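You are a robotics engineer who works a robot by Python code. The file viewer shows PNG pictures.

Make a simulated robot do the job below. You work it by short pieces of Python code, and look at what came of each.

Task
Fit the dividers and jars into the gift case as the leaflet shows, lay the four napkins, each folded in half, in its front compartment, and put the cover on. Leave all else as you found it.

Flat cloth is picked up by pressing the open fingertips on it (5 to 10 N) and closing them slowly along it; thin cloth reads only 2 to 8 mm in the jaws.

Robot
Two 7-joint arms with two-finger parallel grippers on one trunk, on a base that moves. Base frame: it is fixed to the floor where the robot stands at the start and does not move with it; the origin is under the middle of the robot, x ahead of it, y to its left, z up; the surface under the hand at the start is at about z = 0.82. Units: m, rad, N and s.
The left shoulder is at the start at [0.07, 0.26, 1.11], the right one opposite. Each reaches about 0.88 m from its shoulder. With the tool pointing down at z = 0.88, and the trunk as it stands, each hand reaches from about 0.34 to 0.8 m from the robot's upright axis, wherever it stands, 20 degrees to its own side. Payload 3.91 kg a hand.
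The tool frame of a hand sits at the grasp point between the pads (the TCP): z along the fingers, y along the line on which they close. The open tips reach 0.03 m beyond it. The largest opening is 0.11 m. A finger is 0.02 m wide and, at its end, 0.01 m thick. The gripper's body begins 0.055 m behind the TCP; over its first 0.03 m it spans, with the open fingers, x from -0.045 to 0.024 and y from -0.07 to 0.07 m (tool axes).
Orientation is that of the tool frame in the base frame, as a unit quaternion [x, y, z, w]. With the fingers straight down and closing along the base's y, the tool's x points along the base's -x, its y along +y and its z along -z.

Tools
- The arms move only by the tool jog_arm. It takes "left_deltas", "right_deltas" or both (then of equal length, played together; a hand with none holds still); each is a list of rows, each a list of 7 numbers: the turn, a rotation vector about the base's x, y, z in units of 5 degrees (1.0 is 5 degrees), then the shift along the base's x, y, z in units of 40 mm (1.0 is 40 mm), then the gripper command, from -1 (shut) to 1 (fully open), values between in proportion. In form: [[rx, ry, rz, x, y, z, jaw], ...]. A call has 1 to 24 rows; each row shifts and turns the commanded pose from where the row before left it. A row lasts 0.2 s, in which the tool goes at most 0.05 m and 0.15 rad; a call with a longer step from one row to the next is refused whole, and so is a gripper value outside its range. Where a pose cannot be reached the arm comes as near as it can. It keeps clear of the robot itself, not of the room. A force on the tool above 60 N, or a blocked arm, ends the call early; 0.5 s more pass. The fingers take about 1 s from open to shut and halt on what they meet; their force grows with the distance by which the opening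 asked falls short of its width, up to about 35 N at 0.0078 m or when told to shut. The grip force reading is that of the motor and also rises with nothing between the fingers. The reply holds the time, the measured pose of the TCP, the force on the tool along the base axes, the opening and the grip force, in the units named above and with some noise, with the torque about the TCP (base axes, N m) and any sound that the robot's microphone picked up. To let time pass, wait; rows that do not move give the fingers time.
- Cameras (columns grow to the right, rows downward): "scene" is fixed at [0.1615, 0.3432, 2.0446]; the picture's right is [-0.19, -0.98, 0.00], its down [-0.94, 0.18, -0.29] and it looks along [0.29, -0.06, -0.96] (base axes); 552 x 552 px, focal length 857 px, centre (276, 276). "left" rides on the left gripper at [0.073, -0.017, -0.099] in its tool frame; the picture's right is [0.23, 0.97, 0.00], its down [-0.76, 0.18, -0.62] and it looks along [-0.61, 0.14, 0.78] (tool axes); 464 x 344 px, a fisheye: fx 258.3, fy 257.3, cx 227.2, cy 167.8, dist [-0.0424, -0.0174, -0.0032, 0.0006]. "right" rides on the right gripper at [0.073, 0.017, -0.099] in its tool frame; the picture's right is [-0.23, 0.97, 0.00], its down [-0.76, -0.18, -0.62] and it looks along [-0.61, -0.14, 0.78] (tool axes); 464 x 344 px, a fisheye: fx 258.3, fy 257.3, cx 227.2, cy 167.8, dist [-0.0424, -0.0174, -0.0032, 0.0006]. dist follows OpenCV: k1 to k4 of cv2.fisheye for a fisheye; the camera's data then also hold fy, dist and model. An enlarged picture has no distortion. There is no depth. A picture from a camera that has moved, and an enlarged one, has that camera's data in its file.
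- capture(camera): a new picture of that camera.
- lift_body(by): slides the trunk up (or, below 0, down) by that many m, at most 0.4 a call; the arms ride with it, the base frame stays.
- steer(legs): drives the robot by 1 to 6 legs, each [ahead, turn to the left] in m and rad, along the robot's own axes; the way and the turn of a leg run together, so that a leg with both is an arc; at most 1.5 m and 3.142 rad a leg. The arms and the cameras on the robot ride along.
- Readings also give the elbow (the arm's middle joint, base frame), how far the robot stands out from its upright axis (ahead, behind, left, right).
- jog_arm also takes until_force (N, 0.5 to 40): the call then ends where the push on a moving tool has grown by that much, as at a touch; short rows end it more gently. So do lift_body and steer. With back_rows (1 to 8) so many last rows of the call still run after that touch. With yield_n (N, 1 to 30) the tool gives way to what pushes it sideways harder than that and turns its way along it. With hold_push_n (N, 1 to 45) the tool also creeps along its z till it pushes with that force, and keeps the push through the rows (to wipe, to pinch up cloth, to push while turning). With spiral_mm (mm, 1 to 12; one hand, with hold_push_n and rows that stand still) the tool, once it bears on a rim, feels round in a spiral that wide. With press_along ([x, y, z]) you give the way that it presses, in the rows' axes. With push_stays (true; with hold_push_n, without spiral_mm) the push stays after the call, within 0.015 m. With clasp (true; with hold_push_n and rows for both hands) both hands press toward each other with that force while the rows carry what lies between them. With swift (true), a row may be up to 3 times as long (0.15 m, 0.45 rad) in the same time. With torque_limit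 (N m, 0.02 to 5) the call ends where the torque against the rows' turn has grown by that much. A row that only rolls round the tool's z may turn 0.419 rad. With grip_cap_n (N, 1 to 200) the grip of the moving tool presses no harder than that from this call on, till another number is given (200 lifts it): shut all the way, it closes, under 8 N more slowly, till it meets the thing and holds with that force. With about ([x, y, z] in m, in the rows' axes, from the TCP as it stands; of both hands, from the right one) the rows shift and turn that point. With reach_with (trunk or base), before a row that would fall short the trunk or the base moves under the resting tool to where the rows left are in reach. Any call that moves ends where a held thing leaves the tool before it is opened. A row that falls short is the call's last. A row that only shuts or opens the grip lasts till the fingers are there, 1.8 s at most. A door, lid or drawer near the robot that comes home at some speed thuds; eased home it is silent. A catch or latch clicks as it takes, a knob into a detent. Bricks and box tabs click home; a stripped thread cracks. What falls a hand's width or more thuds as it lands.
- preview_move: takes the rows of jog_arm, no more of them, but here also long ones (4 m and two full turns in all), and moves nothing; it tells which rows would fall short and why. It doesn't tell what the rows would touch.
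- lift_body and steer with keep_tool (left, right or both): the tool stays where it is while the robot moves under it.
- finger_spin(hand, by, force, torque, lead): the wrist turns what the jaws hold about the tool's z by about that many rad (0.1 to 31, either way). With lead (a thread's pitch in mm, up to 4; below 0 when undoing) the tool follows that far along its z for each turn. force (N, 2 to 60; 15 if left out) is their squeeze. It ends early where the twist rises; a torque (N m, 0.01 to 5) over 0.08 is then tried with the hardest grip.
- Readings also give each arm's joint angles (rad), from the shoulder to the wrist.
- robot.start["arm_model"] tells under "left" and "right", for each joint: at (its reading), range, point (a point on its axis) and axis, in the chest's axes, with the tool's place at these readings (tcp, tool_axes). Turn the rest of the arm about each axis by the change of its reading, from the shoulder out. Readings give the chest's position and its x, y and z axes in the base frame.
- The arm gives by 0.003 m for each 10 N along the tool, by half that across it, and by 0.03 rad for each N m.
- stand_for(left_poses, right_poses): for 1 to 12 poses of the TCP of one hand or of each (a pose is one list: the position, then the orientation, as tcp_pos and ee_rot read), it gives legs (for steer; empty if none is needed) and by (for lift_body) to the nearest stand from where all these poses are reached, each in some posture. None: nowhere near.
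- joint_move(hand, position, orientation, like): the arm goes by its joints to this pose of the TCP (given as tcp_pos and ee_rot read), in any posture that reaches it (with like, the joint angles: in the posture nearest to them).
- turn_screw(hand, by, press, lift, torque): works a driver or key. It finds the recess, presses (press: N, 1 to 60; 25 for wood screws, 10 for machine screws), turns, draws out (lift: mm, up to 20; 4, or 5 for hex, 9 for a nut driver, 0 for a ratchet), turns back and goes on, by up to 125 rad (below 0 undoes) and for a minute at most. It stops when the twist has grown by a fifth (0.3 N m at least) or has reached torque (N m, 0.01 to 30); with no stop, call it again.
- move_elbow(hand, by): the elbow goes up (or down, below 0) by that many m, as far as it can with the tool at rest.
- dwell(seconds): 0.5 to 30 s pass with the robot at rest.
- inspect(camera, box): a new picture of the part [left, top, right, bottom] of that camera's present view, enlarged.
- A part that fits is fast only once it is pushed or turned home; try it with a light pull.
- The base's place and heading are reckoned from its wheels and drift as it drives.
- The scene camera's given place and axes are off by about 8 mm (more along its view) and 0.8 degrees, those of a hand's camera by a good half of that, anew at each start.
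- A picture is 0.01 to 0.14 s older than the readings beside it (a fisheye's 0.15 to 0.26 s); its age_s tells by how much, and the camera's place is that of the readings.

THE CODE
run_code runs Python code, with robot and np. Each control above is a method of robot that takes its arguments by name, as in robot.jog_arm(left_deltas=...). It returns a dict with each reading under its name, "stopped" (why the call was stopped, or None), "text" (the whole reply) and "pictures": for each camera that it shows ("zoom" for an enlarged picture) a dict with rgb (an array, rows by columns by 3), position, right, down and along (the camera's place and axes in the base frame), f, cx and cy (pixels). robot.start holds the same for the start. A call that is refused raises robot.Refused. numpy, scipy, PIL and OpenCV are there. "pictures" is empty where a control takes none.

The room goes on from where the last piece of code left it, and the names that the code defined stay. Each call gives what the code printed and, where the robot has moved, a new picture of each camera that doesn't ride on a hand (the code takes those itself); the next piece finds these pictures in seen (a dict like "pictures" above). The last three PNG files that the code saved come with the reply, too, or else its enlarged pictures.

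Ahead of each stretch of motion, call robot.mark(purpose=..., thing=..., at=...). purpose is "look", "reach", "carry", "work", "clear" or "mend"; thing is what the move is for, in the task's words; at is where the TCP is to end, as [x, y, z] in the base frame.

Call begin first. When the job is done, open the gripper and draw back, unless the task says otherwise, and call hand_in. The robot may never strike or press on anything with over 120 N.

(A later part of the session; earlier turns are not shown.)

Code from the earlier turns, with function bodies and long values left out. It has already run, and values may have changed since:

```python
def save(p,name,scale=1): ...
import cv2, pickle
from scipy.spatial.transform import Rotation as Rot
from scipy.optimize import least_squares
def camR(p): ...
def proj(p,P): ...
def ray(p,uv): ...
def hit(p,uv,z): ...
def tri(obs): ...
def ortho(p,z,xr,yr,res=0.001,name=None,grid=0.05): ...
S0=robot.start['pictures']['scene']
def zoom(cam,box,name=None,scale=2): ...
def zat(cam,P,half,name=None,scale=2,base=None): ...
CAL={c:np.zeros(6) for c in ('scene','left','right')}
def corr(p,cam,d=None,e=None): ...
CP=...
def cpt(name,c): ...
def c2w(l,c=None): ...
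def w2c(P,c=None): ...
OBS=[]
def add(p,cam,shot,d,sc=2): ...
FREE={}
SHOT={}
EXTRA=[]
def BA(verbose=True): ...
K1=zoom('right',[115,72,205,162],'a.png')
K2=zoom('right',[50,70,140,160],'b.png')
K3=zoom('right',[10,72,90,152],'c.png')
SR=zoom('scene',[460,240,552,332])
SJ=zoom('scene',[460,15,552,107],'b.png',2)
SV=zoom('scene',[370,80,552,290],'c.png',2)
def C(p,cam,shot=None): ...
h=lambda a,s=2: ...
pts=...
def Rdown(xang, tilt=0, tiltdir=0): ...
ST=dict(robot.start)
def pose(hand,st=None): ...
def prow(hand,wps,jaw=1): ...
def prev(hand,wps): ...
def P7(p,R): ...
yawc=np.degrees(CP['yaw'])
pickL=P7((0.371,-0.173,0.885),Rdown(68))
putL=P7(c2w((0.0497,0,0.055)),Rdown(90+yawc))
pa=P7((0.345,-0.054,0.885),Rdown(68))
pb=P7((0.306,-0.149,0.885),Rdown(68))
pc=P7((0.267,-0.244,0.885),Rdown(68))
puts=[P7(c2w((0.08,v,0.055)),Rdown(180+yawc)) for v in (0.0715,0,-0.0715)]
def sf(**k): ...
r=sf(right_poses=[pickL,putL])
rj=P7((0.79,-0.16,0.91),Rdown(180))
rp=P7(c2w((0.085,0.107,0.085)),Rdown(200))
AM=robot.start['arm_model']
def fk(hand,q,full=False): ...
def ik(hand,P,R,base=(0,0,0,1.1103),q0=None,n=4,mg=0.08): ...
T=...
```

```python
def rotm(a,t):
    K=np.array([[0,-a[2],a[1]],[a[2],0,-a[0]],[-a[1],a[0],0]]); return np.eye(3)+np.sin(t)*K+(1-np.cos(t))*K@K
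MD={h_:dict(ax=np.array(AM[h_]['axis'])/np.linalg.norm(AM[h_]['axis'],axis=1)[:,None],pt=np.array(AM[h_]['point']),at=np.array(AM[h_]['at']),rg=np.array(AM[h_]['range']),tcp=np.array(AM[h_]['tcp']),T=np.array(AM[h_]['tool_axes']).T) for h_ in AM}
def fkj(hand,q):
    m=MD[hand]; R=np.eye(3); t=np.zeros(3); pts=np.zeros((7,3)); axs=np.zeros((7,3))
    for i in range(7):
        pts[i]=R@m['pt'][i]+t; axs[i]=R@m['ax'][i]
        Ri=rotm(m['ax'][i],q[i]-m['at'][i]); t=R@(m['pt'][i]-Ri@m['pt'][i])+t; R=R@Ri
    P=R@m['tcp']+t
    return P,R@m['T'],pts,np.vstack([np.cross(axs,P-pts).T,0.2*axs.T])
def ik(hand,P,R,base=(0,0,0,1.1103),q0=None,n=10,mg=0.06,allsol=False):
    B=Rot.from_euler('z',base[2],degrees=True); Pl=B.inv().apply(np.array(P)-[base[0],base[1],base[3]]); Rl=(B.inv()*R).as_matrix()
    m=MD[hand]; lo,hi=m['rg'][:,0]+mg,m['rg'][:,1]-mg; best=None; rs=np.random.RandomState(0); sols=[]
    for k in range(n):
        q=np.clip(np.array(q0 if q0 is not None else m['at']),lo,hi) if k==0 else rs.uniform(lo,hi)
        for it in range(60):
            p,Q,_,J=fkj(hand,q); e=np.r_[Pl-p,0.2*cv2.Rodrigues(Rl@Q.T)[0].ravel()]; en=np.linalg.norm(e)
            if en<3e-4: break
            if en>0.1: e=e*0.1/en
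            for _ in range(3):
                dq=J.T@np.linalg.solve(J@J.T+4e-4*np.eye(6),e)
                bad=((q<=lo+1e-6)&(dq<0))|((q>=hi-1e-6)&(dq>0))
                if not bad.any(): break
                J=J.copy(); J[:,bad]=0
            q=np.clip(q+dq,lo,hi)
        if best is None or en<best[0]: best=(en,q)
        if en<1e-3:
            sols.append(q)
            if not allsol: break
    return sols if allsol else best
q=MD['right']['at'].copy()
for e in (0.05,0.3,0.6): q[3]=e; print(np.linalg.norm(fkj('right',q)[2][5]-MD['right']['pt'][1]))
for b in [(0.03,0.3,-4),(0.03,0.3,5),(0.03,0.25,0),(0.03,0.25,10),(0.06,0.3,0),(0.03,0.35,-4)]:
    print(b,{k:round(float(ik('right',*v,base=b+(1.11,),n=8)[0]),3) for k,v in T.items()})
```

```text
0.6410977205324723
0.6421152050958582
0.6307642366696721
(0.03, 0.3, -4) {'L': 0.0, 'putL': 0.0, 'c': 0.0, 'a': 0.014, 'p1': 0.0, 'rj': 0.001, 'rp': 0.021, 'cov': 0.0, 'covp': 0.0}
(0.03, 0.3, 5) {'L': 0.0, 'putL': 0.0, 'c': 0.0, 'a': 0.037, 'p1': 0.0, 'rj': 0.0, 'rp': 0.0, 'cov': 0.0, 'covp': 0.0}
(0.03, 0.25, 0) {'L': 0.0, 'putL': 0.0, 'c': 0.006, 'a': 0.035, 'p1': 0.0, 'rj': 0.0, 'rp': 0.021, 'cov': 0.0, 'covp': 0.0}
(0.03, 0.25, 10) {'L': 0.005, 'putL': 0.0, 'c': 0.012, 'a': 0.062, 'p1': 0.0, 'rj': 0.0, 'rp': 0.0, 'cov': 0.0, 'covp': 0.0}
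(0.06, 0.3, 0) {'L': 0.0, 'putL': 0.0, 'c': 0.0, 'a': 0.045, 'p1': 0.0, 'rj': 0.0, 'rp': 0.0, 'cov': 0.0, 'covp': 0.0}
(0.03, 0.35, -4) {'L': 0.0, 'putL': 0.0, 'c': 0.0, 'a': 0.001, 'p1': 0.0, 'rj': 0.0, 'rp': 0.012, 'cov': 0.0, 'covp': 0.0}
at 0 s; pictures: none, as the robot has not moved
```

```python
T['rp']=(c2w((0.085,0.107,0.085)),Rdown(215,20,35)); T['rj']=((0.775,-0.163,0.91),Rdown(165,20,-15))
T['aup']=((0.345,-0.054,0.96),Rdown(68)); T['cup']=((0.267,-0.244,0.96),Rdown(68)); T['covup']=(c2w((0,0,0.24)),Rdown(86))
for b in [(0.03,0.32,-4),(0.03,0.35,-4),(0.03,0.35,0),(0.0,0.32,0),(0.03,0.4,-4),(0.03,0.4,-10)]:
  for z in (1.11,1.2,1.28):
    print(b,z,{k:e for k,v in T.items() if (e:=round(float(ik('right',*v,base=b+(z,),n=6,mg=0.08)[0]),3))>0})
```

```text
(0.03, 0.32, -4) 1.11 {'a': 0.013, 'rj': 0.001, 'rp': 0.069, 'aup': 0.013}
(0.03, 0.32, -4) 1.2 {'rj': 0.131, 'rp': 0.085, 'aup': 0.012}
(0.03, 0.32, -4) 1.28 {'p1': 0.007, 'rj': 0.143, 'rp': 0.099}
(0.03, 0.35, -4) 1.11 {'a': 0.006, 'rj': 0.007, 'aup': 0.004}
(0.03, 0.35, -4) 1.2 {'rj': 0.13, 'aup': 0.002}
(0.03, 0.35, -4) 1.28 {'rj': 0.142, 'rp': 0.09}
(0.03, 0.35, 0) 1.11 {'a': 0.014, 'aup': 0.014}
(0.03, 0.35, 0) 1.2 {'rj': 0.119, 'rp': 0.061, 'aup': 0.015}
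(0.03, 0.35, 0) 1.28 {'rj': 0.132, 'rp': 0.072}
(0.0, 0.32, 0) 1.11 {'a': 0.004, 'rj': 0.009, 'rp': 0.061, 'aup': 0.004}
(0.0, 0.32, 0) 1.2 {'rj': 0.135, 'rp': 0.073, 'aup': 0.003}
(0.0, 0.32, 0) 1.28 {'rj': 0.144, 'rp': 0.086}
(0.03, 0.4, -4) 1.11 {'rj': 0.029, 'cov': 0.001}
(0.03, 0.4, -4) 1.2 {'rj': 0.132, 'rp': 0.073}
(0.03, 0.4, -4) 1.28 {'p1': 0.005, 'rj': 0.142, 'rp': 0.082}
(0.03, 0.4, -10) 1.11 {'rj': 0.056, 'cov': 0.007}
(0.03, 0.4, -10) 1.2 {'rj': 0.148}
(0.03, 0.4, -10) 1.28 {'p1': 0.013, 'rj': 0.158, 'rp': 0.109}
at 0 s; pictures: none, as the robot has not moved
```

```python
def upd(r):
    global ST
    ST={**ST,**{k:v for k,v in r.items() if k not in('pictures',)}}
    return r
def brief(r,hands=('left','right')):
    s='t=%.1f stop=%s '%(r['time'],r['stopped'])
    for h_ in hands:
        R=Rot.from_quat(r[h_+'_ee_rot']).as_matrix()
        s+='\n %s p=%s xang=%.2f z=%s F=%s T=%s w=%.4f g=%.1f q=%s'%(h_,r[h_+'_tcp_pos'],np.degrees(np.arctan2(R[1,0],R[0,0])),R[:,2].round(3),r[h_+'_force'],r[h_+'_wrist_torque'],r[h_+'_grip_width'],r[h_+'_gripper_force'],np.round(r[h_+'_joint angles'],2))
    ex={k:v for k,v in r.items() if k not in robot.start and k!='pictures'}
    print(s,'\n base',r['robot x, y, heading'],'chest',r['chest position'],ex if ex else '')
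robot.mark(purpose='reach',thing='long divider',at=[0.345,0.395,1.075])
r=upd(robot.steer(legs=[[0,-1.654],[-0.361,0],[0,1.62]])); print(r['text'])
```

```text
time: 6.0
left_tcp_pos: [0.5964, 0.2337, 1.0748]
left_ee_rot: [0.238, 0.971, 0.0, 0.0]
left_force: [0.2, -0.1, 0.0]
left_wrist_torque: [0.01, 0.03, 0.0]
left_grip_width: 0.1099
left_gripper_force: 0.2
left_joint angles: [-0.257, 2.41, 0.218, 1.885, -1.127, 0.709, 2.26]
left_elbow: [0.386, 0.372, 1.379]
right_tcp_pos: [0.2995, -0.1038, 1.0753]
right_ee_rot: [0.237, 0.972, 0.0, 0.0]
right_force: [0.1, 0.2, 0.0]
right_wrist_torque: [-0.03, 0.01, 0.01]
right_grip_width: 0.1099
right_gripper_force: 0.0
right_joint angles: [2.311, -0.072, -1.487, 1.976, -1.243, 0.674, -2.515]
right_elbow: [0.214, -0.339, 1.365]
trunk travel left (down, up): [-0.62, 0.32]
robot x, y, heading: [-0.0009, -0.0007, -0.482]
stands out: [0.48, 0.28, 0.59, 0.32]
chest position: [0.0003, 0.0001, 1.1103]
chest axes: [[0.8878, -0.4602, -0.0001], [0.4602, 0.8878, -0.0002], [0.0002, 0.0001, 1.0]]
stops so far: 1
stopped in leg 1: the robot was blocked (the scanner: something stands in an arm's way); the commanded pose is now the measured one
at 6 s; pictures: scene
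```

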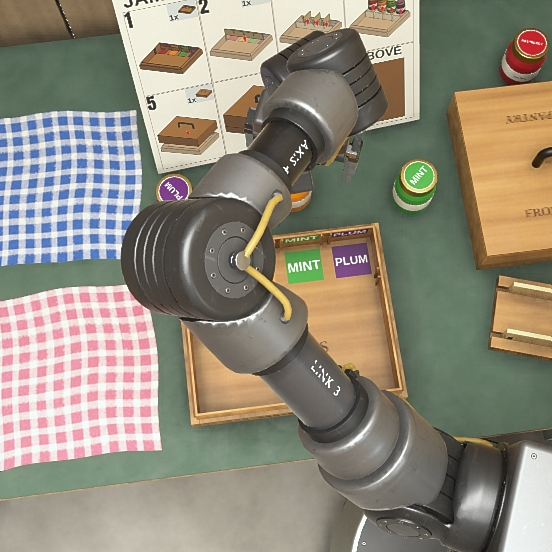

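```python
L1=robot.capture(camera='left')['pictures']['left']; save(L1,'a.png',2)
R1=robot.capture(camera='right')['pictures']['right']; save(R1,'b.png',2)
S1=seen['scene']
zoom('scene',[220,10,420,210],'c.png',1.6)
```

```text
at 6 s; pictures: a.png, b.png, c.png
```

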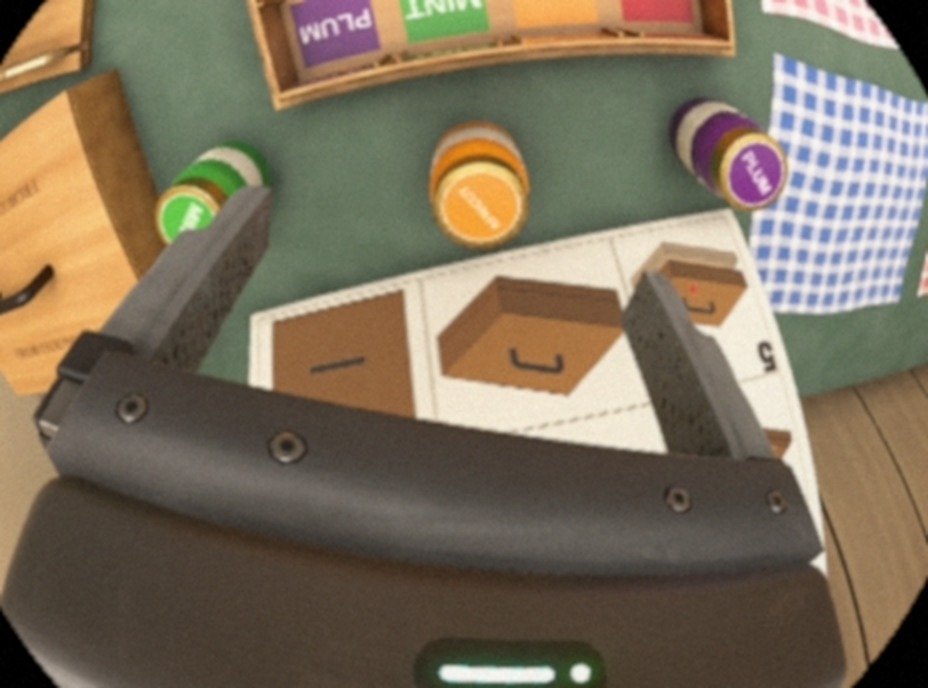

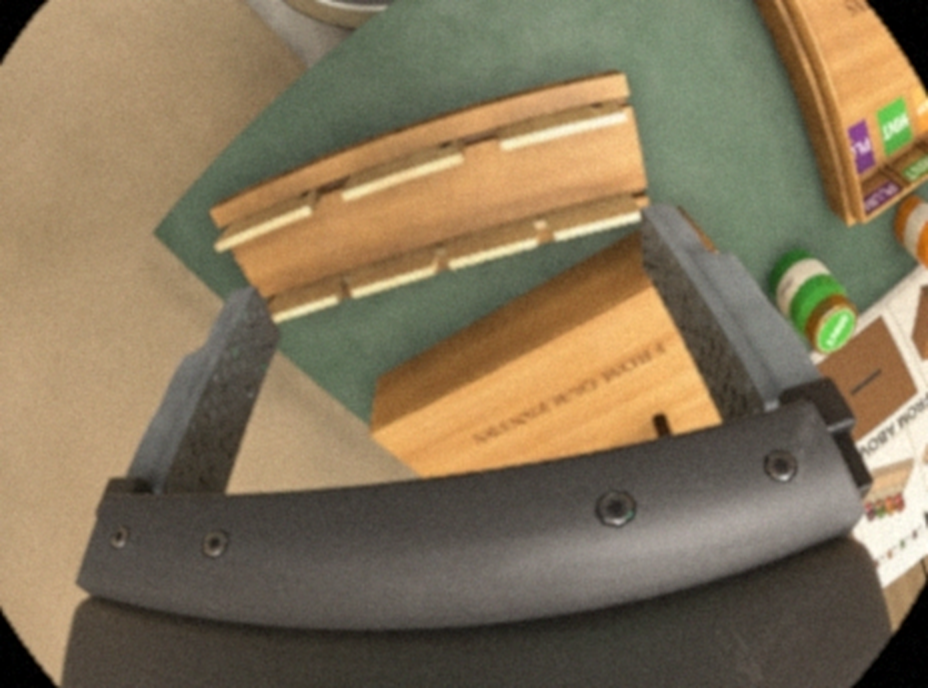

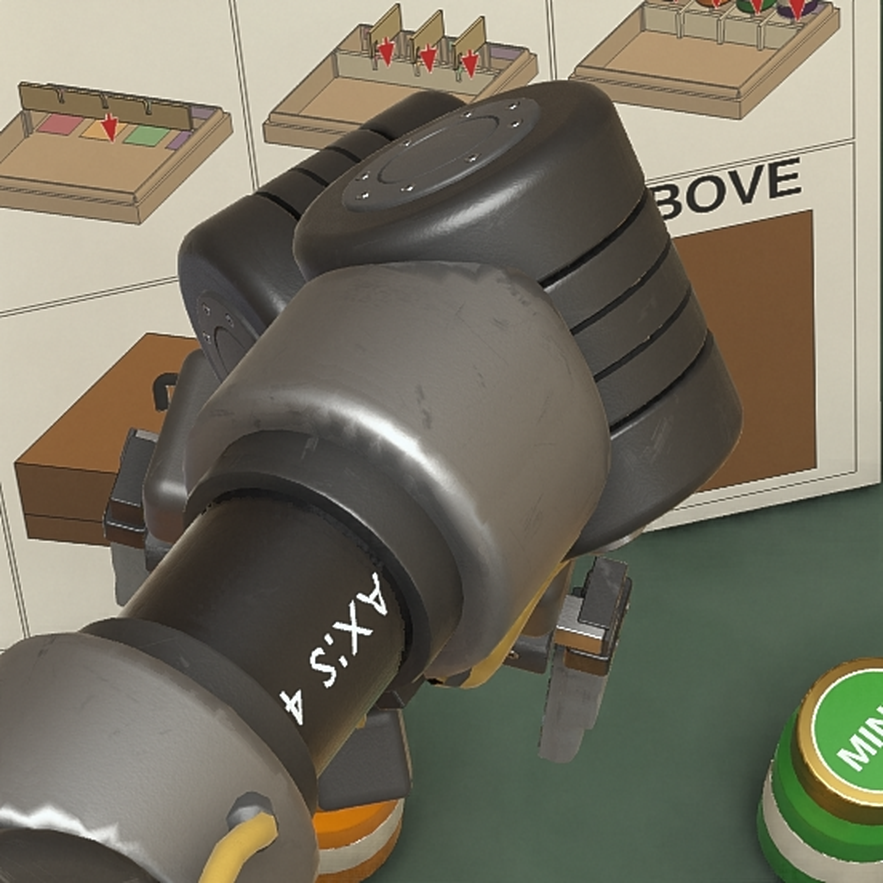

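```python
K4=zoom('right',[240,30,340,130],'a.png')
K5=zoom('right',[100,70,200,170],'b.png')
SR1=zoom('scene',[460,268,552,360],'c.png')
K6=zoom('right',[165,55,265,155])
K7=zoom('right',[375,15,464,125])
J1=zoom('left',[200,50,280,130]); J2=zoom('left',[325,35,405,115]); J3=zoom('left',[65,60,145,140])
LC=zoom('left',[120,0,210,70]); LD=zoom('left',[285,0,375,70]); LE=zoom('left',[200,0,290,70])
```

```text
at 6 s; pictures: a.png, b.png, c.png
```

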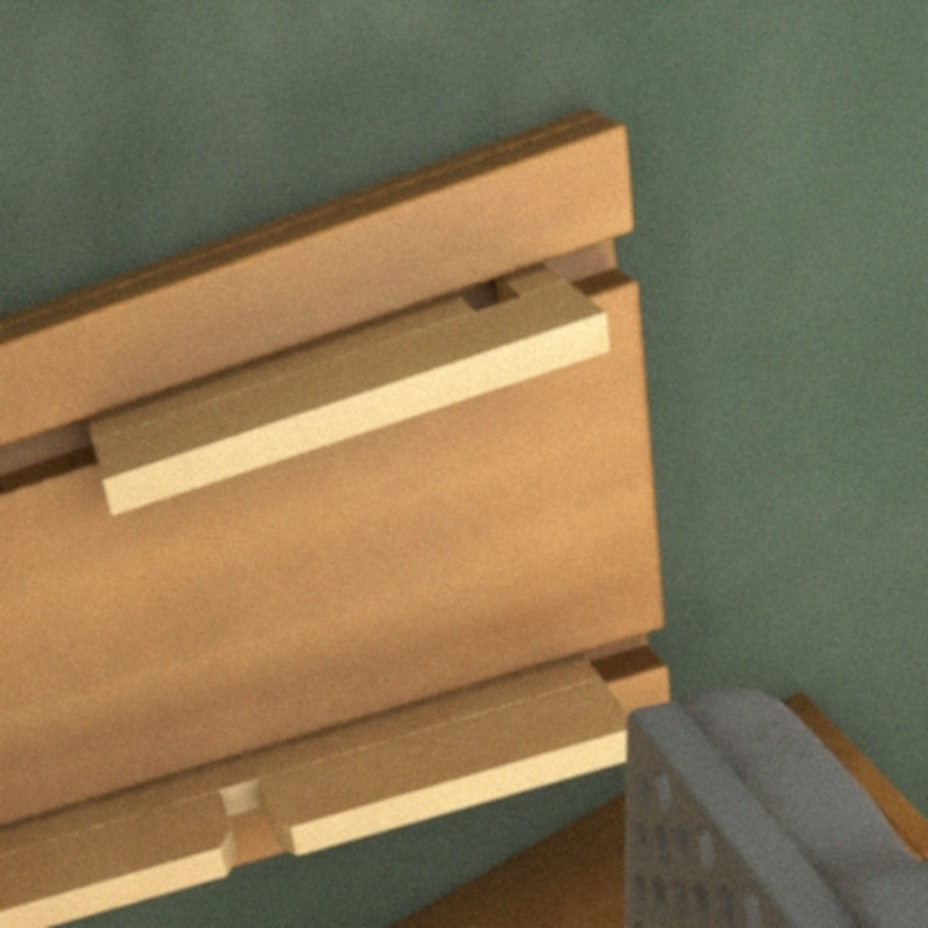

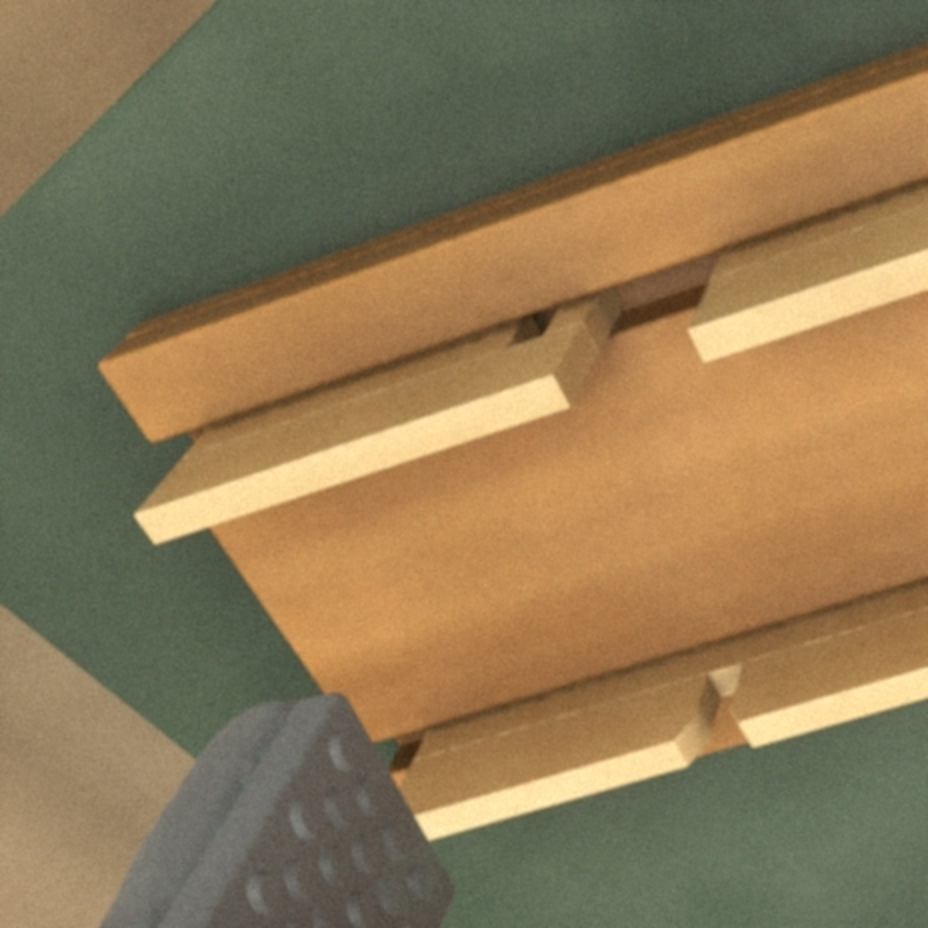

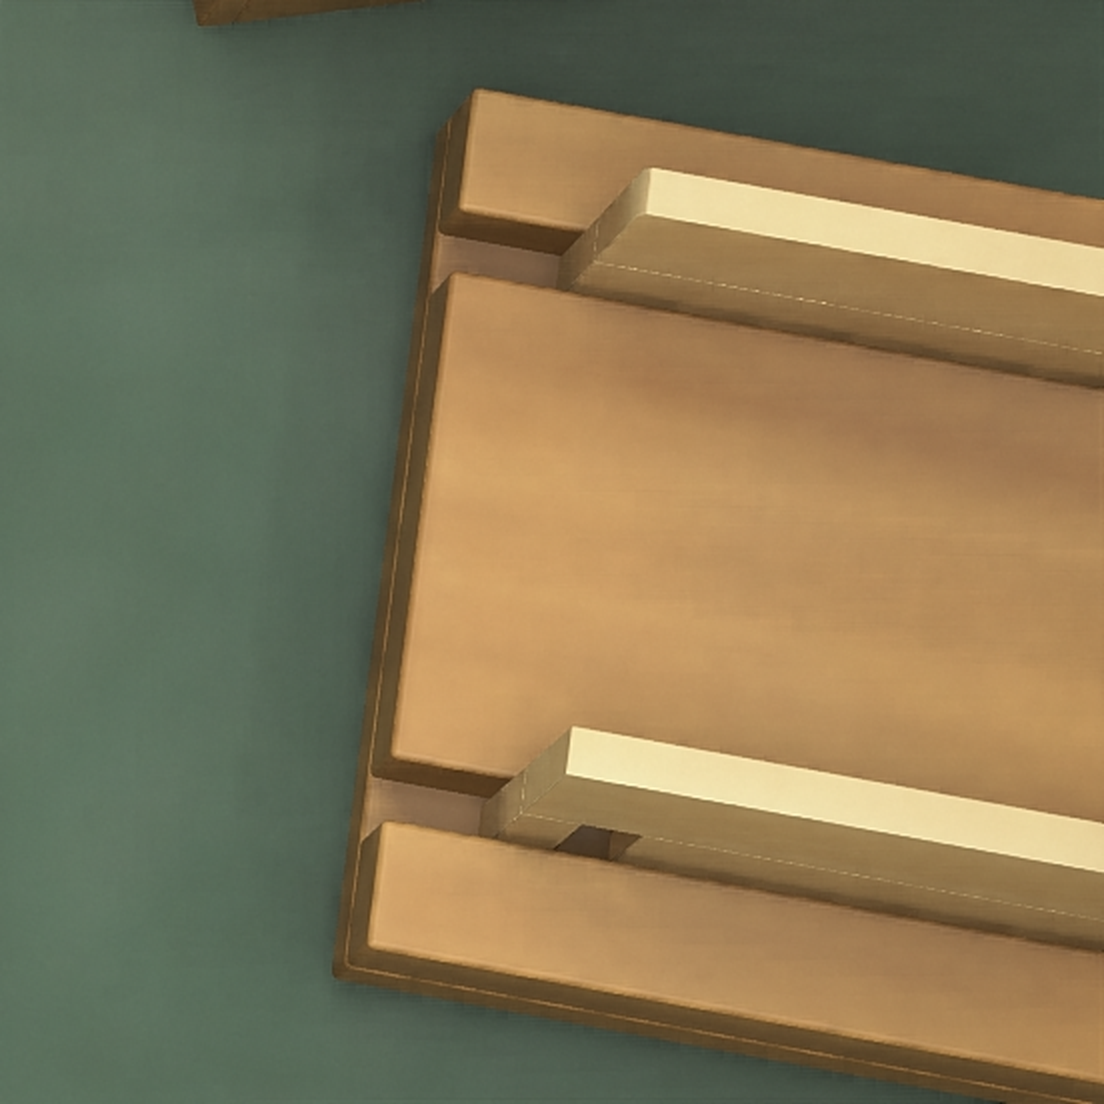

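```python
save(K7,'a.png',2); save(LC,'b.png',2); save(LD,'c.png',2)
```

```text
at 6 s; pictures: a.png, b.png, c.png
```

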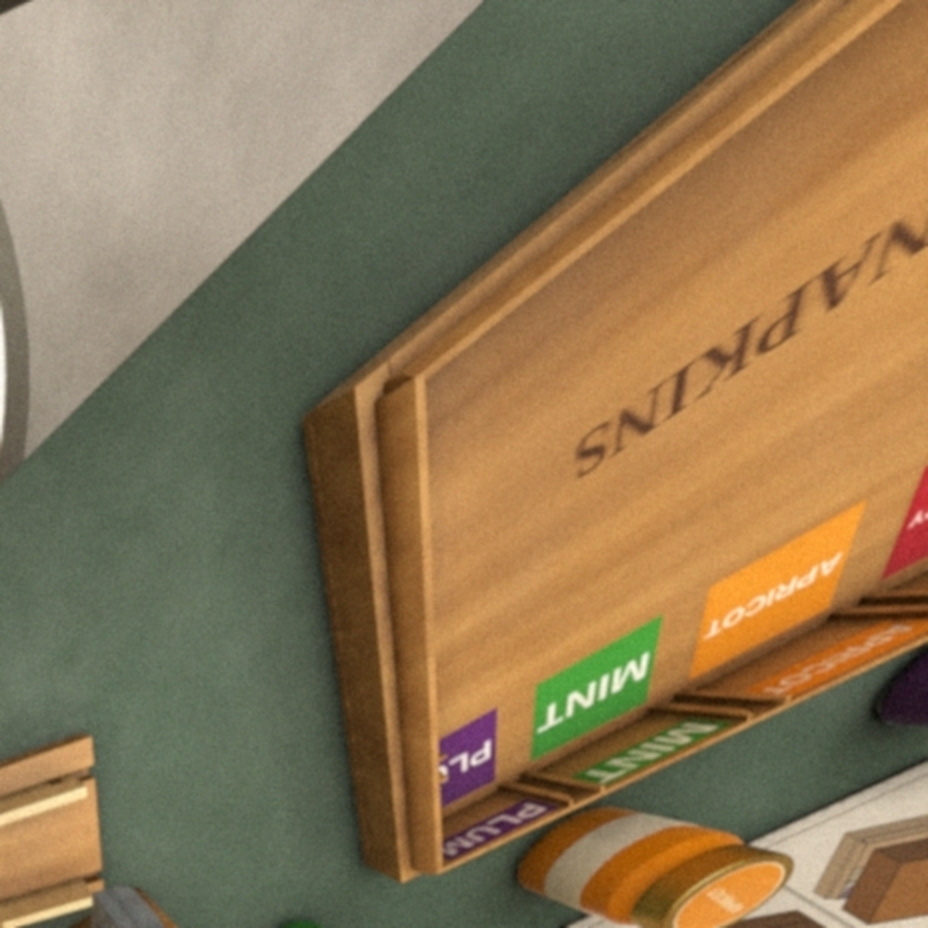

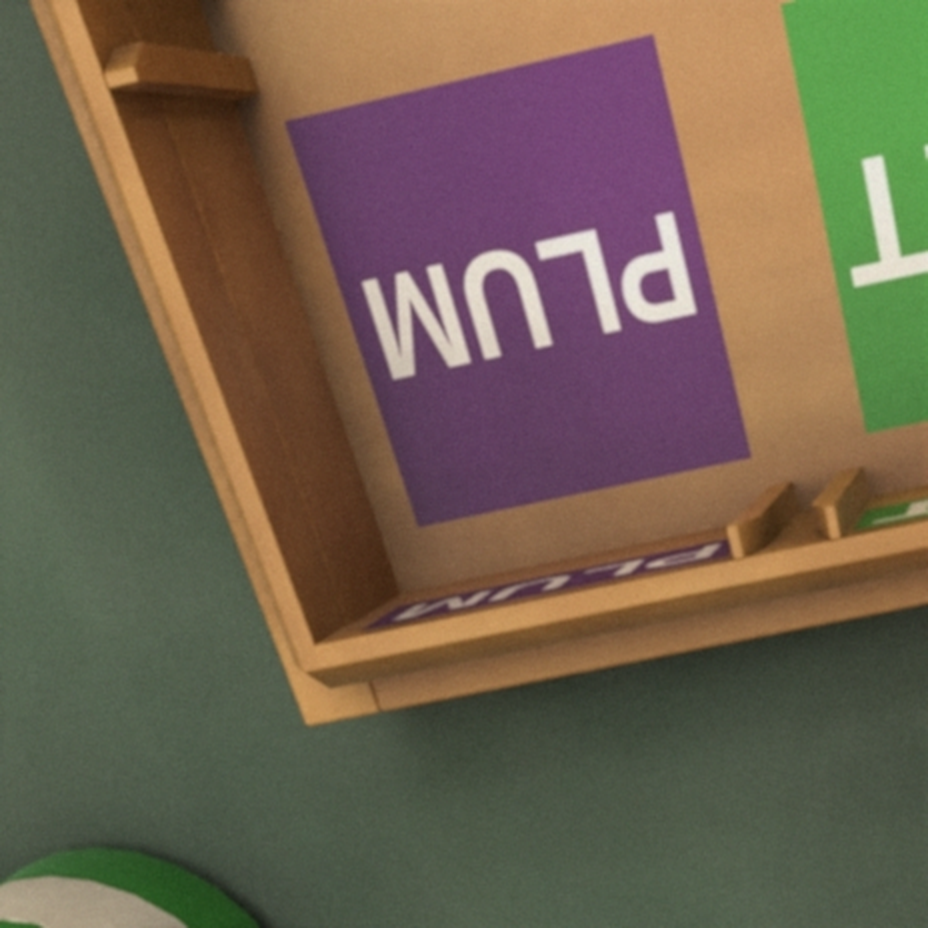

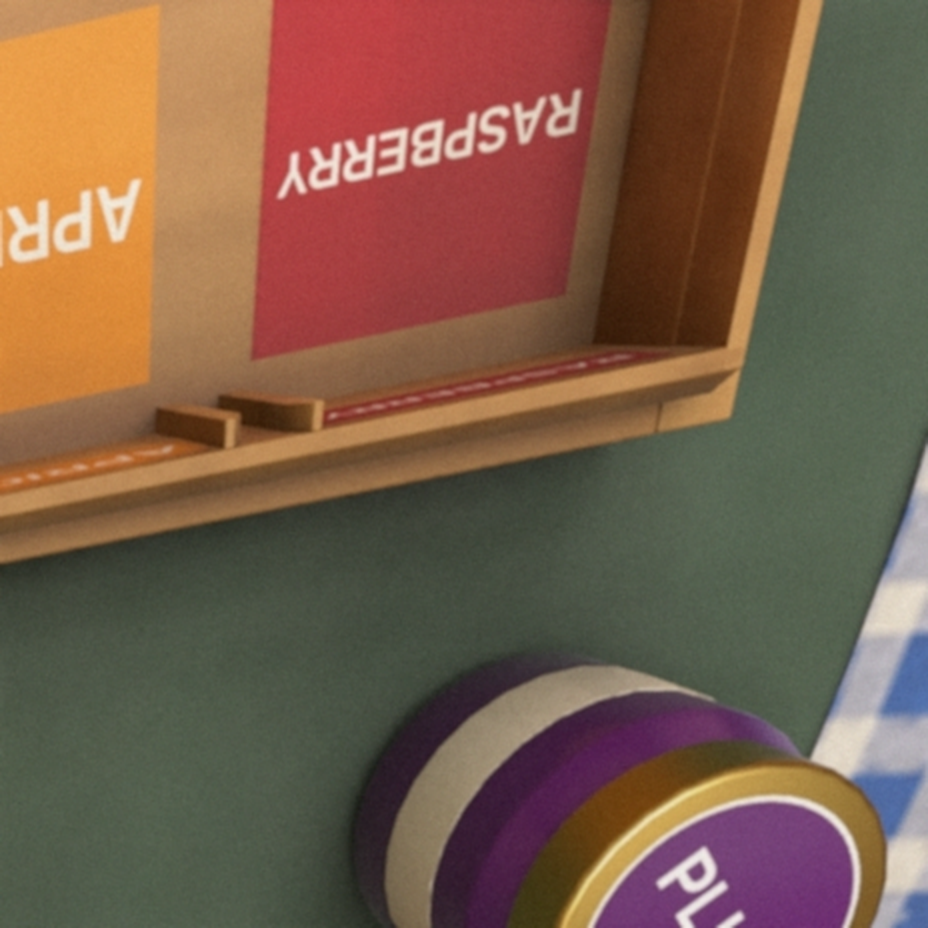

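```python
STAND={'r0':0,'l0':0}; OFF={0:np.zeros(3)}; BXY={0:np.zeros(2)}; OSD={}
def applyoff(q,st,off):
    if st==0: return q
    Rz=rotm(np.array([0,0,1.]),off[2]); b=np.r_[BXY[st],0]; q=dict(q)
    q['position']=Rz@(q['position']-b)+b+np.r_[off[:2],0]
    for k in ('right','down','along'): q[k]=Rz@q[k]
    return q
def C(p,cam,shot=None,st=None):
    q=corr(p,cam,None,SHOT.get(shot))
    if cam=='scene': return q
    st=STAND.get(shot,CUR) if st is None else st
    return applyoff(q,st,OFF[st])
def BA(verbose=True):
    keys=list(CP); shots=sorted({o[2] for o in OBS if o[1]!='scene'}); fk_=list(FREE); cams=list(CAL); sts=[s for s in OFF if s]
    x0=np.concatenate([[CP[k] for k in keys]]+[CAL[c] for c in cams]+[SHOT.get(s,np.zeros(6)) for s in shots]+[OFF[s] for s in sts]+[FREE[k] for k in fk_])
    def unpack(x):
        c=dict(zip(keys,x)); i=len(keys)
        cal={n:x[i+6*j:i+6*j+6] for j,n in enumerate(cams)}; i+=18
        sh={n:x[i+6*j:i+6*j+6] for j,n in enumerate(shots)}; i+=6*len(shots)
        of={n:x[i+3*j:i+3*j+3] for j,n in enumerate(sts)}; i+=3*len(sts); of[0]=np.zeros(3)
        fr={n:x[i+3*j:i+3*j+3] for j,n in enumerate(fk_)}
        return c,cal,sh,of,fr
    groups={}
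    for i,o in enumerate(OBS): groups.setdefault(id(o[0]),[]).append(i)
    names=sorted({o[3] for o in OBS}); UV=np.array([o[4] for o in OBS])
    def res(x):
        c,cal,sh,of,fr=unpack(x); PT={n:(fr[n] if n in fr else cpt(n,c)) for n in names}; out=np.zeros((len(OBS),2))
        for idx in groups.values():
            p,cam,shot=OBS[idx[0]][:3]; q=corr(p,cam,cal[cam],sh.get(shot))
            if cam!='scene': q=applyoff(q,STAND[shot],of[STAND[shot]])
            out[idx]=proj(q,np.array([PT[OBS[i][3]] for i in idx]))
        out=list(((out-UV)/0.7).ravel())
        out+=list(cal['scene']/[.01,.01,.01,.006,.006,.012])
        for h_ in ('left','right'): out+=list(cal[h_]/[.005,.005,.005,.003,.003,.004])
        for s in shots: out+=list(sh[s]/[.0012,.0012,.0012,.0005,.0005,.0005])
        for s in sts: out+=list(of[s]/OSD[s])
        for f in EXTRA: out+=list(f(c,cal,fr))
        return np.array(out)
    s=least_squares(res,x0,x_scale=0.001,loss='soft_l1',f_scale=2,max_nfev=25)
    c,cal,sh,of,fr=unpack(s.x); CP.update(c); CAL.update(cal); SHOT.update(sh); FREE.update(fr); OFF.update(of)
    cov=np.linalg.pinv(s.jac.T@s.jac); sd=np.sqrt(np.diag(cov))
    r=res(s.x)[:2*len(OBS)].reshape(-1,2)*0.7
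    if verbose:
        print({k:(round(float(c[k]),4),round(float(sd[i]),4)) for i,k in enumerate(keys)})
        for j,n in enumerate(cams): print(n,cal[n].round(4),'sd',sd[len(keys)+6*j:len(keys)+6*j+6].round(4))
        print('off',{k:v.round(4) for k,v in OFF.items()})
        print('rms',np.sqrt((r**2).mean()).round(2),[(o[2],o[3],e.round(1)) for o,e in zip(OBS,r) if np.abs(e).max()>1.8])
CUR=1; OFF[1]=np.zeros(3); BXY[1]=np.zeros(2); OSD[1]=np.array([.002,.002,.01]); STAND.update(r1=1,l1=1)
for k,(p,uv) in pts.items():
    FREE['d'+k]=hit(C(p,'right','r0'),h(uv),0.876); add(p,'right','r0',{'d'+k:uv})
add(K4,'right','r1',dict(da_fl=(606,312),da_bl=(609,349),da_fr=(102,479),da_br=(112,516)))
add(K5,'right','r1',dict(dc_fl=(555,376),dc_bl=(570,407),dc_fr=(134,514),dc_br=(155,545),db_fr=(687,329),db_br=(704,362),dL_br=(429,840)))
add(SR1,'scene','s',dict(dL_bl=(650,168),dL_fl=(645,213),da_bl=(574,726),da_fl=(566,773)))
add(K7,'right','r1',dict(M_fl=(662,616),M_fr=(537,686),M_br=(531,759),M_bl=(646,708),A_fl=(866,500),A_fr=(710,589),A_br=(691,677),P_fl=(497,708),O_fr=(354,387),O_br=(401,882),T_fr=(426,378)))
add(LC,'left','l1',dict(P_fr=(286,122),P_fl=(653,35),P_bl=(751,457),P_br=(419,526),T_br=(315,643),O_br=(306,725),M_br=(867,432)))
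add(LD,'left','l1',dict(R_br=(251,360),R_bl=(566,294),A_bl=(149,382),A_fl=(160,4),T_bl=(727,346),O_bl=(732,418)))
def flat(c,cal,fr):
    z=np.array([fr[k][2] for k in fr if k[0]=='d']); return (z-z.mean())/0.0003
EXTRA.append(flat)
BA()
def divs():
    out={}
    for n in 'Labc':
        l=(FREE['d'+n+'_bl']+FREE['d'+n+'_fl'])/2; r_=(FREE['d'+n+'_br']+FREE['d'+n+'_fr'])/2; d=l-r_
        out[n]=((l+r_)/2,np.degrees(np.arctan2(d[1],d[0])))
        print(n,((l+r_)/2).round(4),'len',np.linalg.norm(d).round(4),'ang',out[n][1].round(2),'th',np.linalg.norm(FREE['d'+n+'_bl']-FREE['d'+n+'_fl']).round(4))
    return out
DV=divs()
```

```text
{'cx': (0.4384, 0.0028), 'cy': (0.2815, 0.0021), 'yaw': (-0.072, 0.0037), 'zf': (0.8325, 0.0042), 'W': (0.1399, 0.0011), 'D': (0.1181, 0.0009), 'Ht': (0.043, 0.0004), 'Hs': (0.027, 0.0004), 't': (0.0118, 0.0001), 'lu': (0.0247, 0.0002), 'lv': (0.0267, 0.0002), 'lc': (0.0854, 0.0007), 'pitch': (0.0715, 0.0005), 'su': (0.0498, 0.0004), 'rg': (0.0069, 0.0001), 'rd': (0.0038, 0.0001), 'z0': (-0.0062, 0.001)}
scene [-0.0135 -0.0064  0.0094 -0.0002 -0.0046 -0.009 ] sd [0.0021 0.0018 0.0035 0.0027 0.0032 0.0066]
left [ 0.0057 -0.0061 -0.0097 -0.0018  0.0012 -0.0032] sd [0.0024 0.0026 0.003  0.0026 0.0023 0.0032]
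right [ 0.0039  0.0022  0.0002  0.0012 -0.0032  0.0027] sd [0.0017 0.0025 0.0029 0.0022 0.0022 0.0029]
off {0: array([0., 0., 0.]), 1: array([-0.0004, -0.    ,  0.0006])}
rms 0.88 [('r0', 'A_bl', array([-2.5, -0.5])), ('r0', 'dL_br', array([9.6, 0.7])), ('r1', 'dL_br', array([-4.1, -0.2])), ('r1', 'M_bl', array([ 0.1, -3.2]))]
L [ 0.371  -0.1714  0.8761] len 0.2752 ang 67.79 th 0.0057
a [ 0.3444 -0.0533  0.876 ] len 0.0786 ang 67.82 th 0.0056
b [ 0.3057 -0.148   0.8761] len 0.079 ang 67.93 th 0.006
c [ 0.2671 -0.2431  0.876 ] len 0.0789 ang 67.79 th 0.0056
at 6 s; pictures: none, as the robot has not moved
```

```python
OBS[:]=[o for o in OBS if not (o[2]=='r1' and o[3] in('dL_br','M_bl'))]
BA(False); DV=divs()
from scipy.spatial.transform import Slerp
def r2w(p,R=None):
    o=OFF[CUR]; Rz=Rot.from_euler('z',o[2]); b=np.r_[BXY[CUR],0]
    q=Rz.apply(np.array(p)-b)+b+np.r_[o[:2],0]
    return q if R is None else (q,Rz*R)
def w2r(p,R=None):
    o=OFF[CUR]; Rz=Rot.from_euler('z',-o[2]); b=np.r_[BXY[CUR],0]
    q=Rz.apply(np.array(p,float)-b-np.r_[o[:2],0])+b
    return q if R is None else (q,Rz*R)
def wpose(hand): return r2w(*pose(hand))
JAW={'left':1.0,'right':1.0}
def jw(w): return float(np.clip(w/0.055-1,-1,1))
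def dense(hand,wps,blend=0.04):
    p,R=pose(hand); K=[(p,R,JAW[hand])]
    for w in wps:
        q,Q=w2r(w[0],w[1] if len(w)>1 and w[1] is not None else r2w(*K[-1][:2])[1])
        K.append((q,Q,w[2] if len(w)>2 else K[-1][2]))
    Ps=np.array([k[0] for k in K]); Js=np.array([k[2] for k in K]); n=len(K)-1
    sl=Slerp(np.arange(n+1),Rot.concatenate([k[1] for k in K]))
    t=np.linspace(0,n,n*100+1); P=np.stack([np.interp(t,np.arange(n+1),Ps[:,i]) for i in range(3)],1)
    for i in range(1,n):
        la,lb=np.linalg.norm(Ps[i]-Ps[i-1]),np.linalg.norm(Ps[i+1]-Ps[i])
        if min(la,lb)<1e-4 or blend<=0: continue
        fa,fb=min(.45,blend/la),min(.45,blend/lb); A=Ps[i]+(Ps[i-1]-Ps[i])*fa; B=Ps[i]+(Ps[i+1]-Ps[i])*fb
        m=(t>=i-fa)&(t<=i+fb); s=np.interp(t[m],[i-fa,i,i+fb],[0,.5,1])[:,None]
        P[m]=(1-s)**2*A+2*s*(1-s)*Ps[i]+s**2*B
    return t,P,sl,Js
def plan(wp,v=0.04,w=0.13,blend=0.04,n=None,ease=True):
    D={h_:dense(h_,x,blend) for h_,x in wp.items()}; S={}
    for h_,(t,P,sl,Js) in D.items():
        Rs=sl(t); ds=np.maximum(np.linalg.norm(np.diff(P,axis=0),axis=1)/v,(Rs[1:]*Rs[:-1].inv()).magnitude()/w)+1e-6
        S[h_]=np.r_[0,np.cumsum(ds)]
    if len({len(s) for s in S.values()})==1:
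        s=np.r_[0,np.cumsum(np.max([np.diff(s) for s in S.values()],0))]; S={h_:s for h_ in S}
    L=max(s[-1] for s in S.values()); N=n or max(2,int(np.ceil(L+(1.5 if ease else 0))))
    wt=np.ones(N)
    if ease and N>=4: wt[0]=.55; wt[-1]=.3; wt[-2]=.7
    u=np.r_[0,np.cumsum(wt)]/wt.sum(); rows={}
    for h_,(t,P,sl,Js) in D.items():
        tt=np.interp(u*S[h_][-1],S[h_],t); Q=np.stack([np.interp(tt,t,P[:,i]) for i in range(3)],1); Rs=sl(np.clip(tt,0,t[-1]))
        J=np.interp(tt,np.arange(len(Js)),Js)
        rows[h_]=np.c_[(Rs[1:]*Rs[:-1].inv()).as_rotvec()/np.radians(5),np.diff(Q,axis=0)/0.04,J[1:]].round(5).tolist()
    return rows
def run(rows,show=True,check=True,**kw):
    N=len(next(iter(rows.values())))
    if check and N<=24:
        t=robot.preview_move(**{h_+'_deltas':x for h_,x in rows.items()})['text']
        if 'short' in t and 'no row' not in t.lower(): print('NOT RUN:',t); return None
    k=int(np.ceil(N/24)); m=int(np.ceil(N/k))
    for i in range(0,N,m):
        r=upd(robot.jog_arm(**{h_+'_deltas':x[i:i+m] for h_,x in rows.items()},**kw))
        for h_,x in rows.items(): JAW[h_]=x[i:i+m][-1][6]
        if r['stopped']: break
    if show: brief(r,tuple(rows))
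    extra=[l for l in r['text'].split('\n') if l.split(':')[0] not in robot.start and not l.startswith('stops so far')]
    if extra: print(extra)
    return r
def go(hand,*wps,v=0.04,w=0.13,blend=0.04,n=None,ease=True,**kw): return run(plan({hand:list(wps)},v,w,blend,n,ease),**kw)
def pv(rows): print(robot.preview_move(**{h_+'_deltas':x[:24] for h_,x in rows.items()})['text'],len(next(iter(rows.values()))))
cL,aL=DV['L']
pl,Rl=wpose('left'); tl=np.array([0.43,0.24,1.075])
rows=plan({'right':[(cL+[0,0,0.075],Rdown(aL),jw(0.036))],'left':[(tl,Rl)]}); pv(rows)
```

```text
L [ 0.3707 -0.1726  0.8761] len 0.2779 ang 67.85 th 0.0057
a [ 0.3445 -0.0533  0.876 ] len 0.0786 ang 67.83 th 0.0056
b [ 0.3057 -0.148   0.8761] len 0.0789 ang 67.94 th 0.006
c [ 0.2671 -0.2431  0.8761] len 0.0789 ang 67.79 th 0.0056
every row is in reach 13
at 6 s; pictures: scene
```

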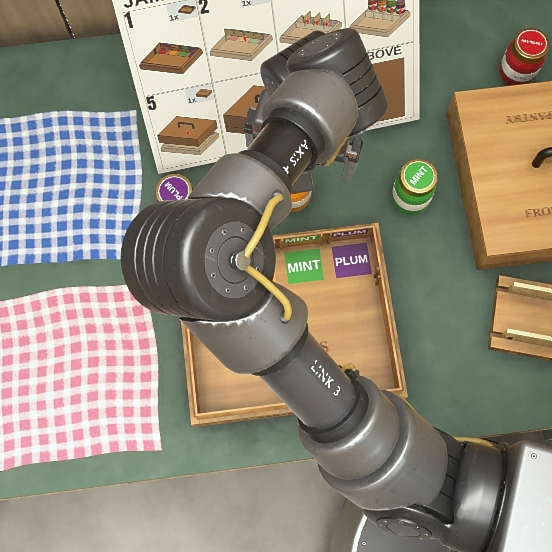

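```python
robot.mark(purpose='reach',thing='long divider',at=[float(x) for x in cL+[0,0,0.007]])
r=run(rows)
R2=robot.capture(camera='right')['pictures']['right']; save(R2,'a.png',2)
L2=robot.capture(camera='left')['pictures']['left']; save(L2,'b.png',2)
```

```text
t=8.8 stop=stopped in row 9 (right hand): the arm was blocked (forearm on something outside); the commanded pose is now the measured one 
 right p=[0.3353, -0.1241, 1.0089] xang=107.57 z=[ 0.003 -0.017 -1.   ] F=[0.0, 0.0, 0.1] T=[0.0, -0.02, 0.0] w=0.0550 g=0.0 q=[ 2.17 -0.05 -1.63  2.   -1.23  0.49 -1.81]
 left p=[0.5064, 0.2415, 1.0744] xang=152.59 z=[-0.001 -0.004 -1.   ] F=[0.6, 0.9, -0.1] T=[-0.08, 0.08, -0.01] w=0.1099 g=0.1 q=[-0.03  2.35  0.26  2.24 -1.16  0.7   2.52] 
 base [-0.0006, -0.0008, -0.482] chest [0.0048, 0.0145, 1.1113] {"left joints allow a turn about the tool's z of": [5.411, -0.524], "right joints allow a turn about the tool's z of": [4.712, -1.222], 'the right forearm leant on something, up to 70 N': '', 'hardest press of base, trunk or arm so far': '57 N', 'stops so far': 2, 'stopped in row 9 (right hand)': 'the arm was blocked (forearm on something outside); the commanded pose is now the measured one'}
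["left joints allow a turn about the tool's z of: [5.411, -0.524]", "right joints allow a turn about the tool's z of: [4.712, -1.222]", 'the right forearm leant on something, up to 70 N', 'hardest press of base, trunk or arm so far: 57 N', 'stopped in row 9 (right hand): the arm was blocked (forearm on something outside); the commanded pose is now the measured one']
at 9 s; hardest press of base, trunk or arm so far: 57 N; pictures: scene, a.png, b.png
```

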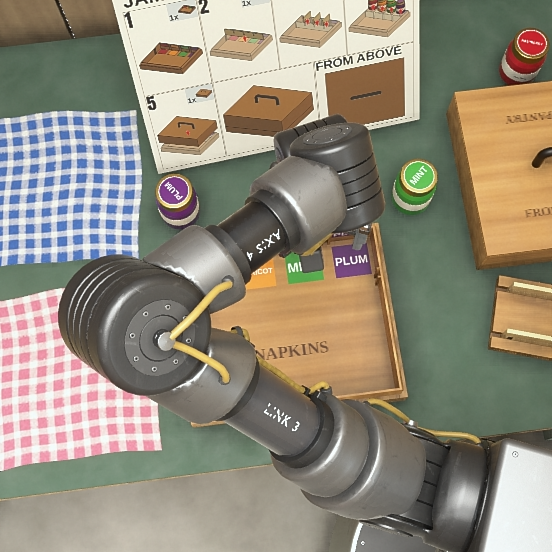

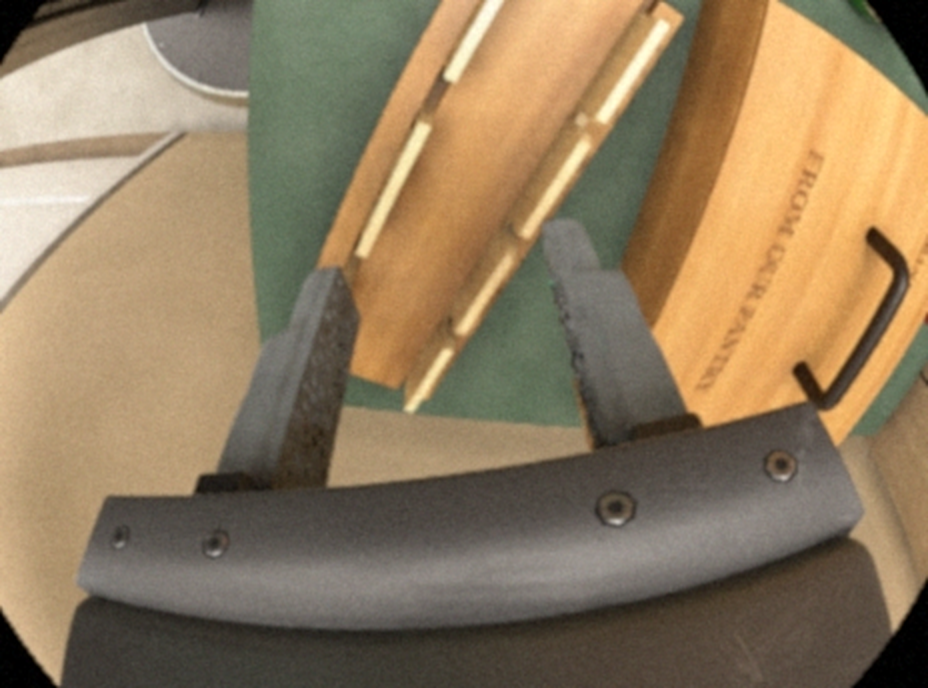

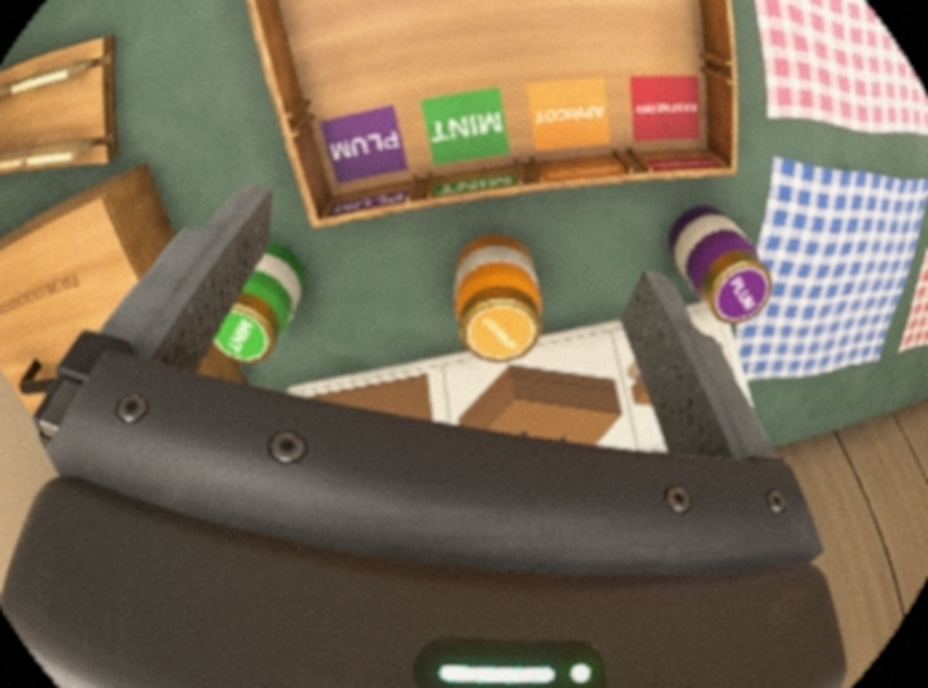

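```python
print(r['text'])
za=zoom('right',[0,0,180,200],'a.png',2)
zb=zoom('right',[340,120,464,300],'b.png',2)
for uv in [(182,133),(250,133),(3,310)]: print(uv,hit(C(R2,'right'),h(uv),0.0).round(3),hit(C(R2,'right'),h(uv),0.1).round(3))
for uv in [(285,392),(580,428),(850,437)]: print('table edge',hit(C(R2,'right'),h(uv),0.826).round(3))
```

```text
time: 8.8
left_tcp_pos: [0.5064, 0.2415, 1.0744]
left_ee_rot: [0.237, 0.972, -0.002, 0.0]
left_force: [0.6, 0.9, -0.1]
left_wrist_torque: [-0.08, 0.08, -0.01]
left_grip_width: 0.1099
left_gripper_force: 0.1
left_joint angles: [-0.031, 2.351, 0.265, 2.244, -1.155, 0.698, 2.517]
left_elbow: [0.337, 0.415, 1.382]
right_tcp_pos: [0.3353, -0.1241, 1.0089]
right_ee_rot: [0.591, 0.807, -0.006, 0.006]
right_force: [0.0, 0.0, 0.1]
right_wrist_torque: [0.0, -0.02, 0.0]
right_grip_width: 0.055
right_gripper_force: 0.0
right_joint angles: [2.166, -0.054, -1.627, 1.995, -1.225, 0.494, -1.806]
right_elbow: [0.244, -0.362, 1.32]
left joints allow a turn about the tool's z of: [5.411, -0.524]
right joints allow a turn about the tool's z of: [4.712, -1.222]
the right forearm leant on something, up to 70 N
trunk travel left (down, up): [-0.621, 0.319]
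robot x, y, heading: [-0.0006, -0.0008, -0.482]
stands out: [0.46, 0.28, 0.62, 0.32]
chest position: [0.0048, 0.0145, 1.1113]
chest axes: [[0.8878, -0.4601, 0.0027], [0.4601, 0.8877, -0.0141], [0.0041, 0.0138, 0.9999]]
hardest press of base, trunk or arm so far: 57 N
stops so far: 2
stopped in row 9 (right hand): the arm was blocked (forearm on something outside); the commanded pose is now the measured one
(182, 133) [-0.296 -0.367  0.   ] [-0.239 -0.338  0.1  ]
(250, 133) [-0.11 -0.38  0.  ] [-0.07 -0.35  0.1 ]
(3, 310) [-1.354 -0.952  0.   ] [-1.201 -0.87   0.1  ]
table edge [ 0.219 -0.341  0.826]
table edge [ 0.464 -0.365  0.826]
table edge [ 0.842 -0.395  0.826]
at 9 s; hardest press of base, trunk or arm so far: 57 N; pictures: a.png, b.png
```

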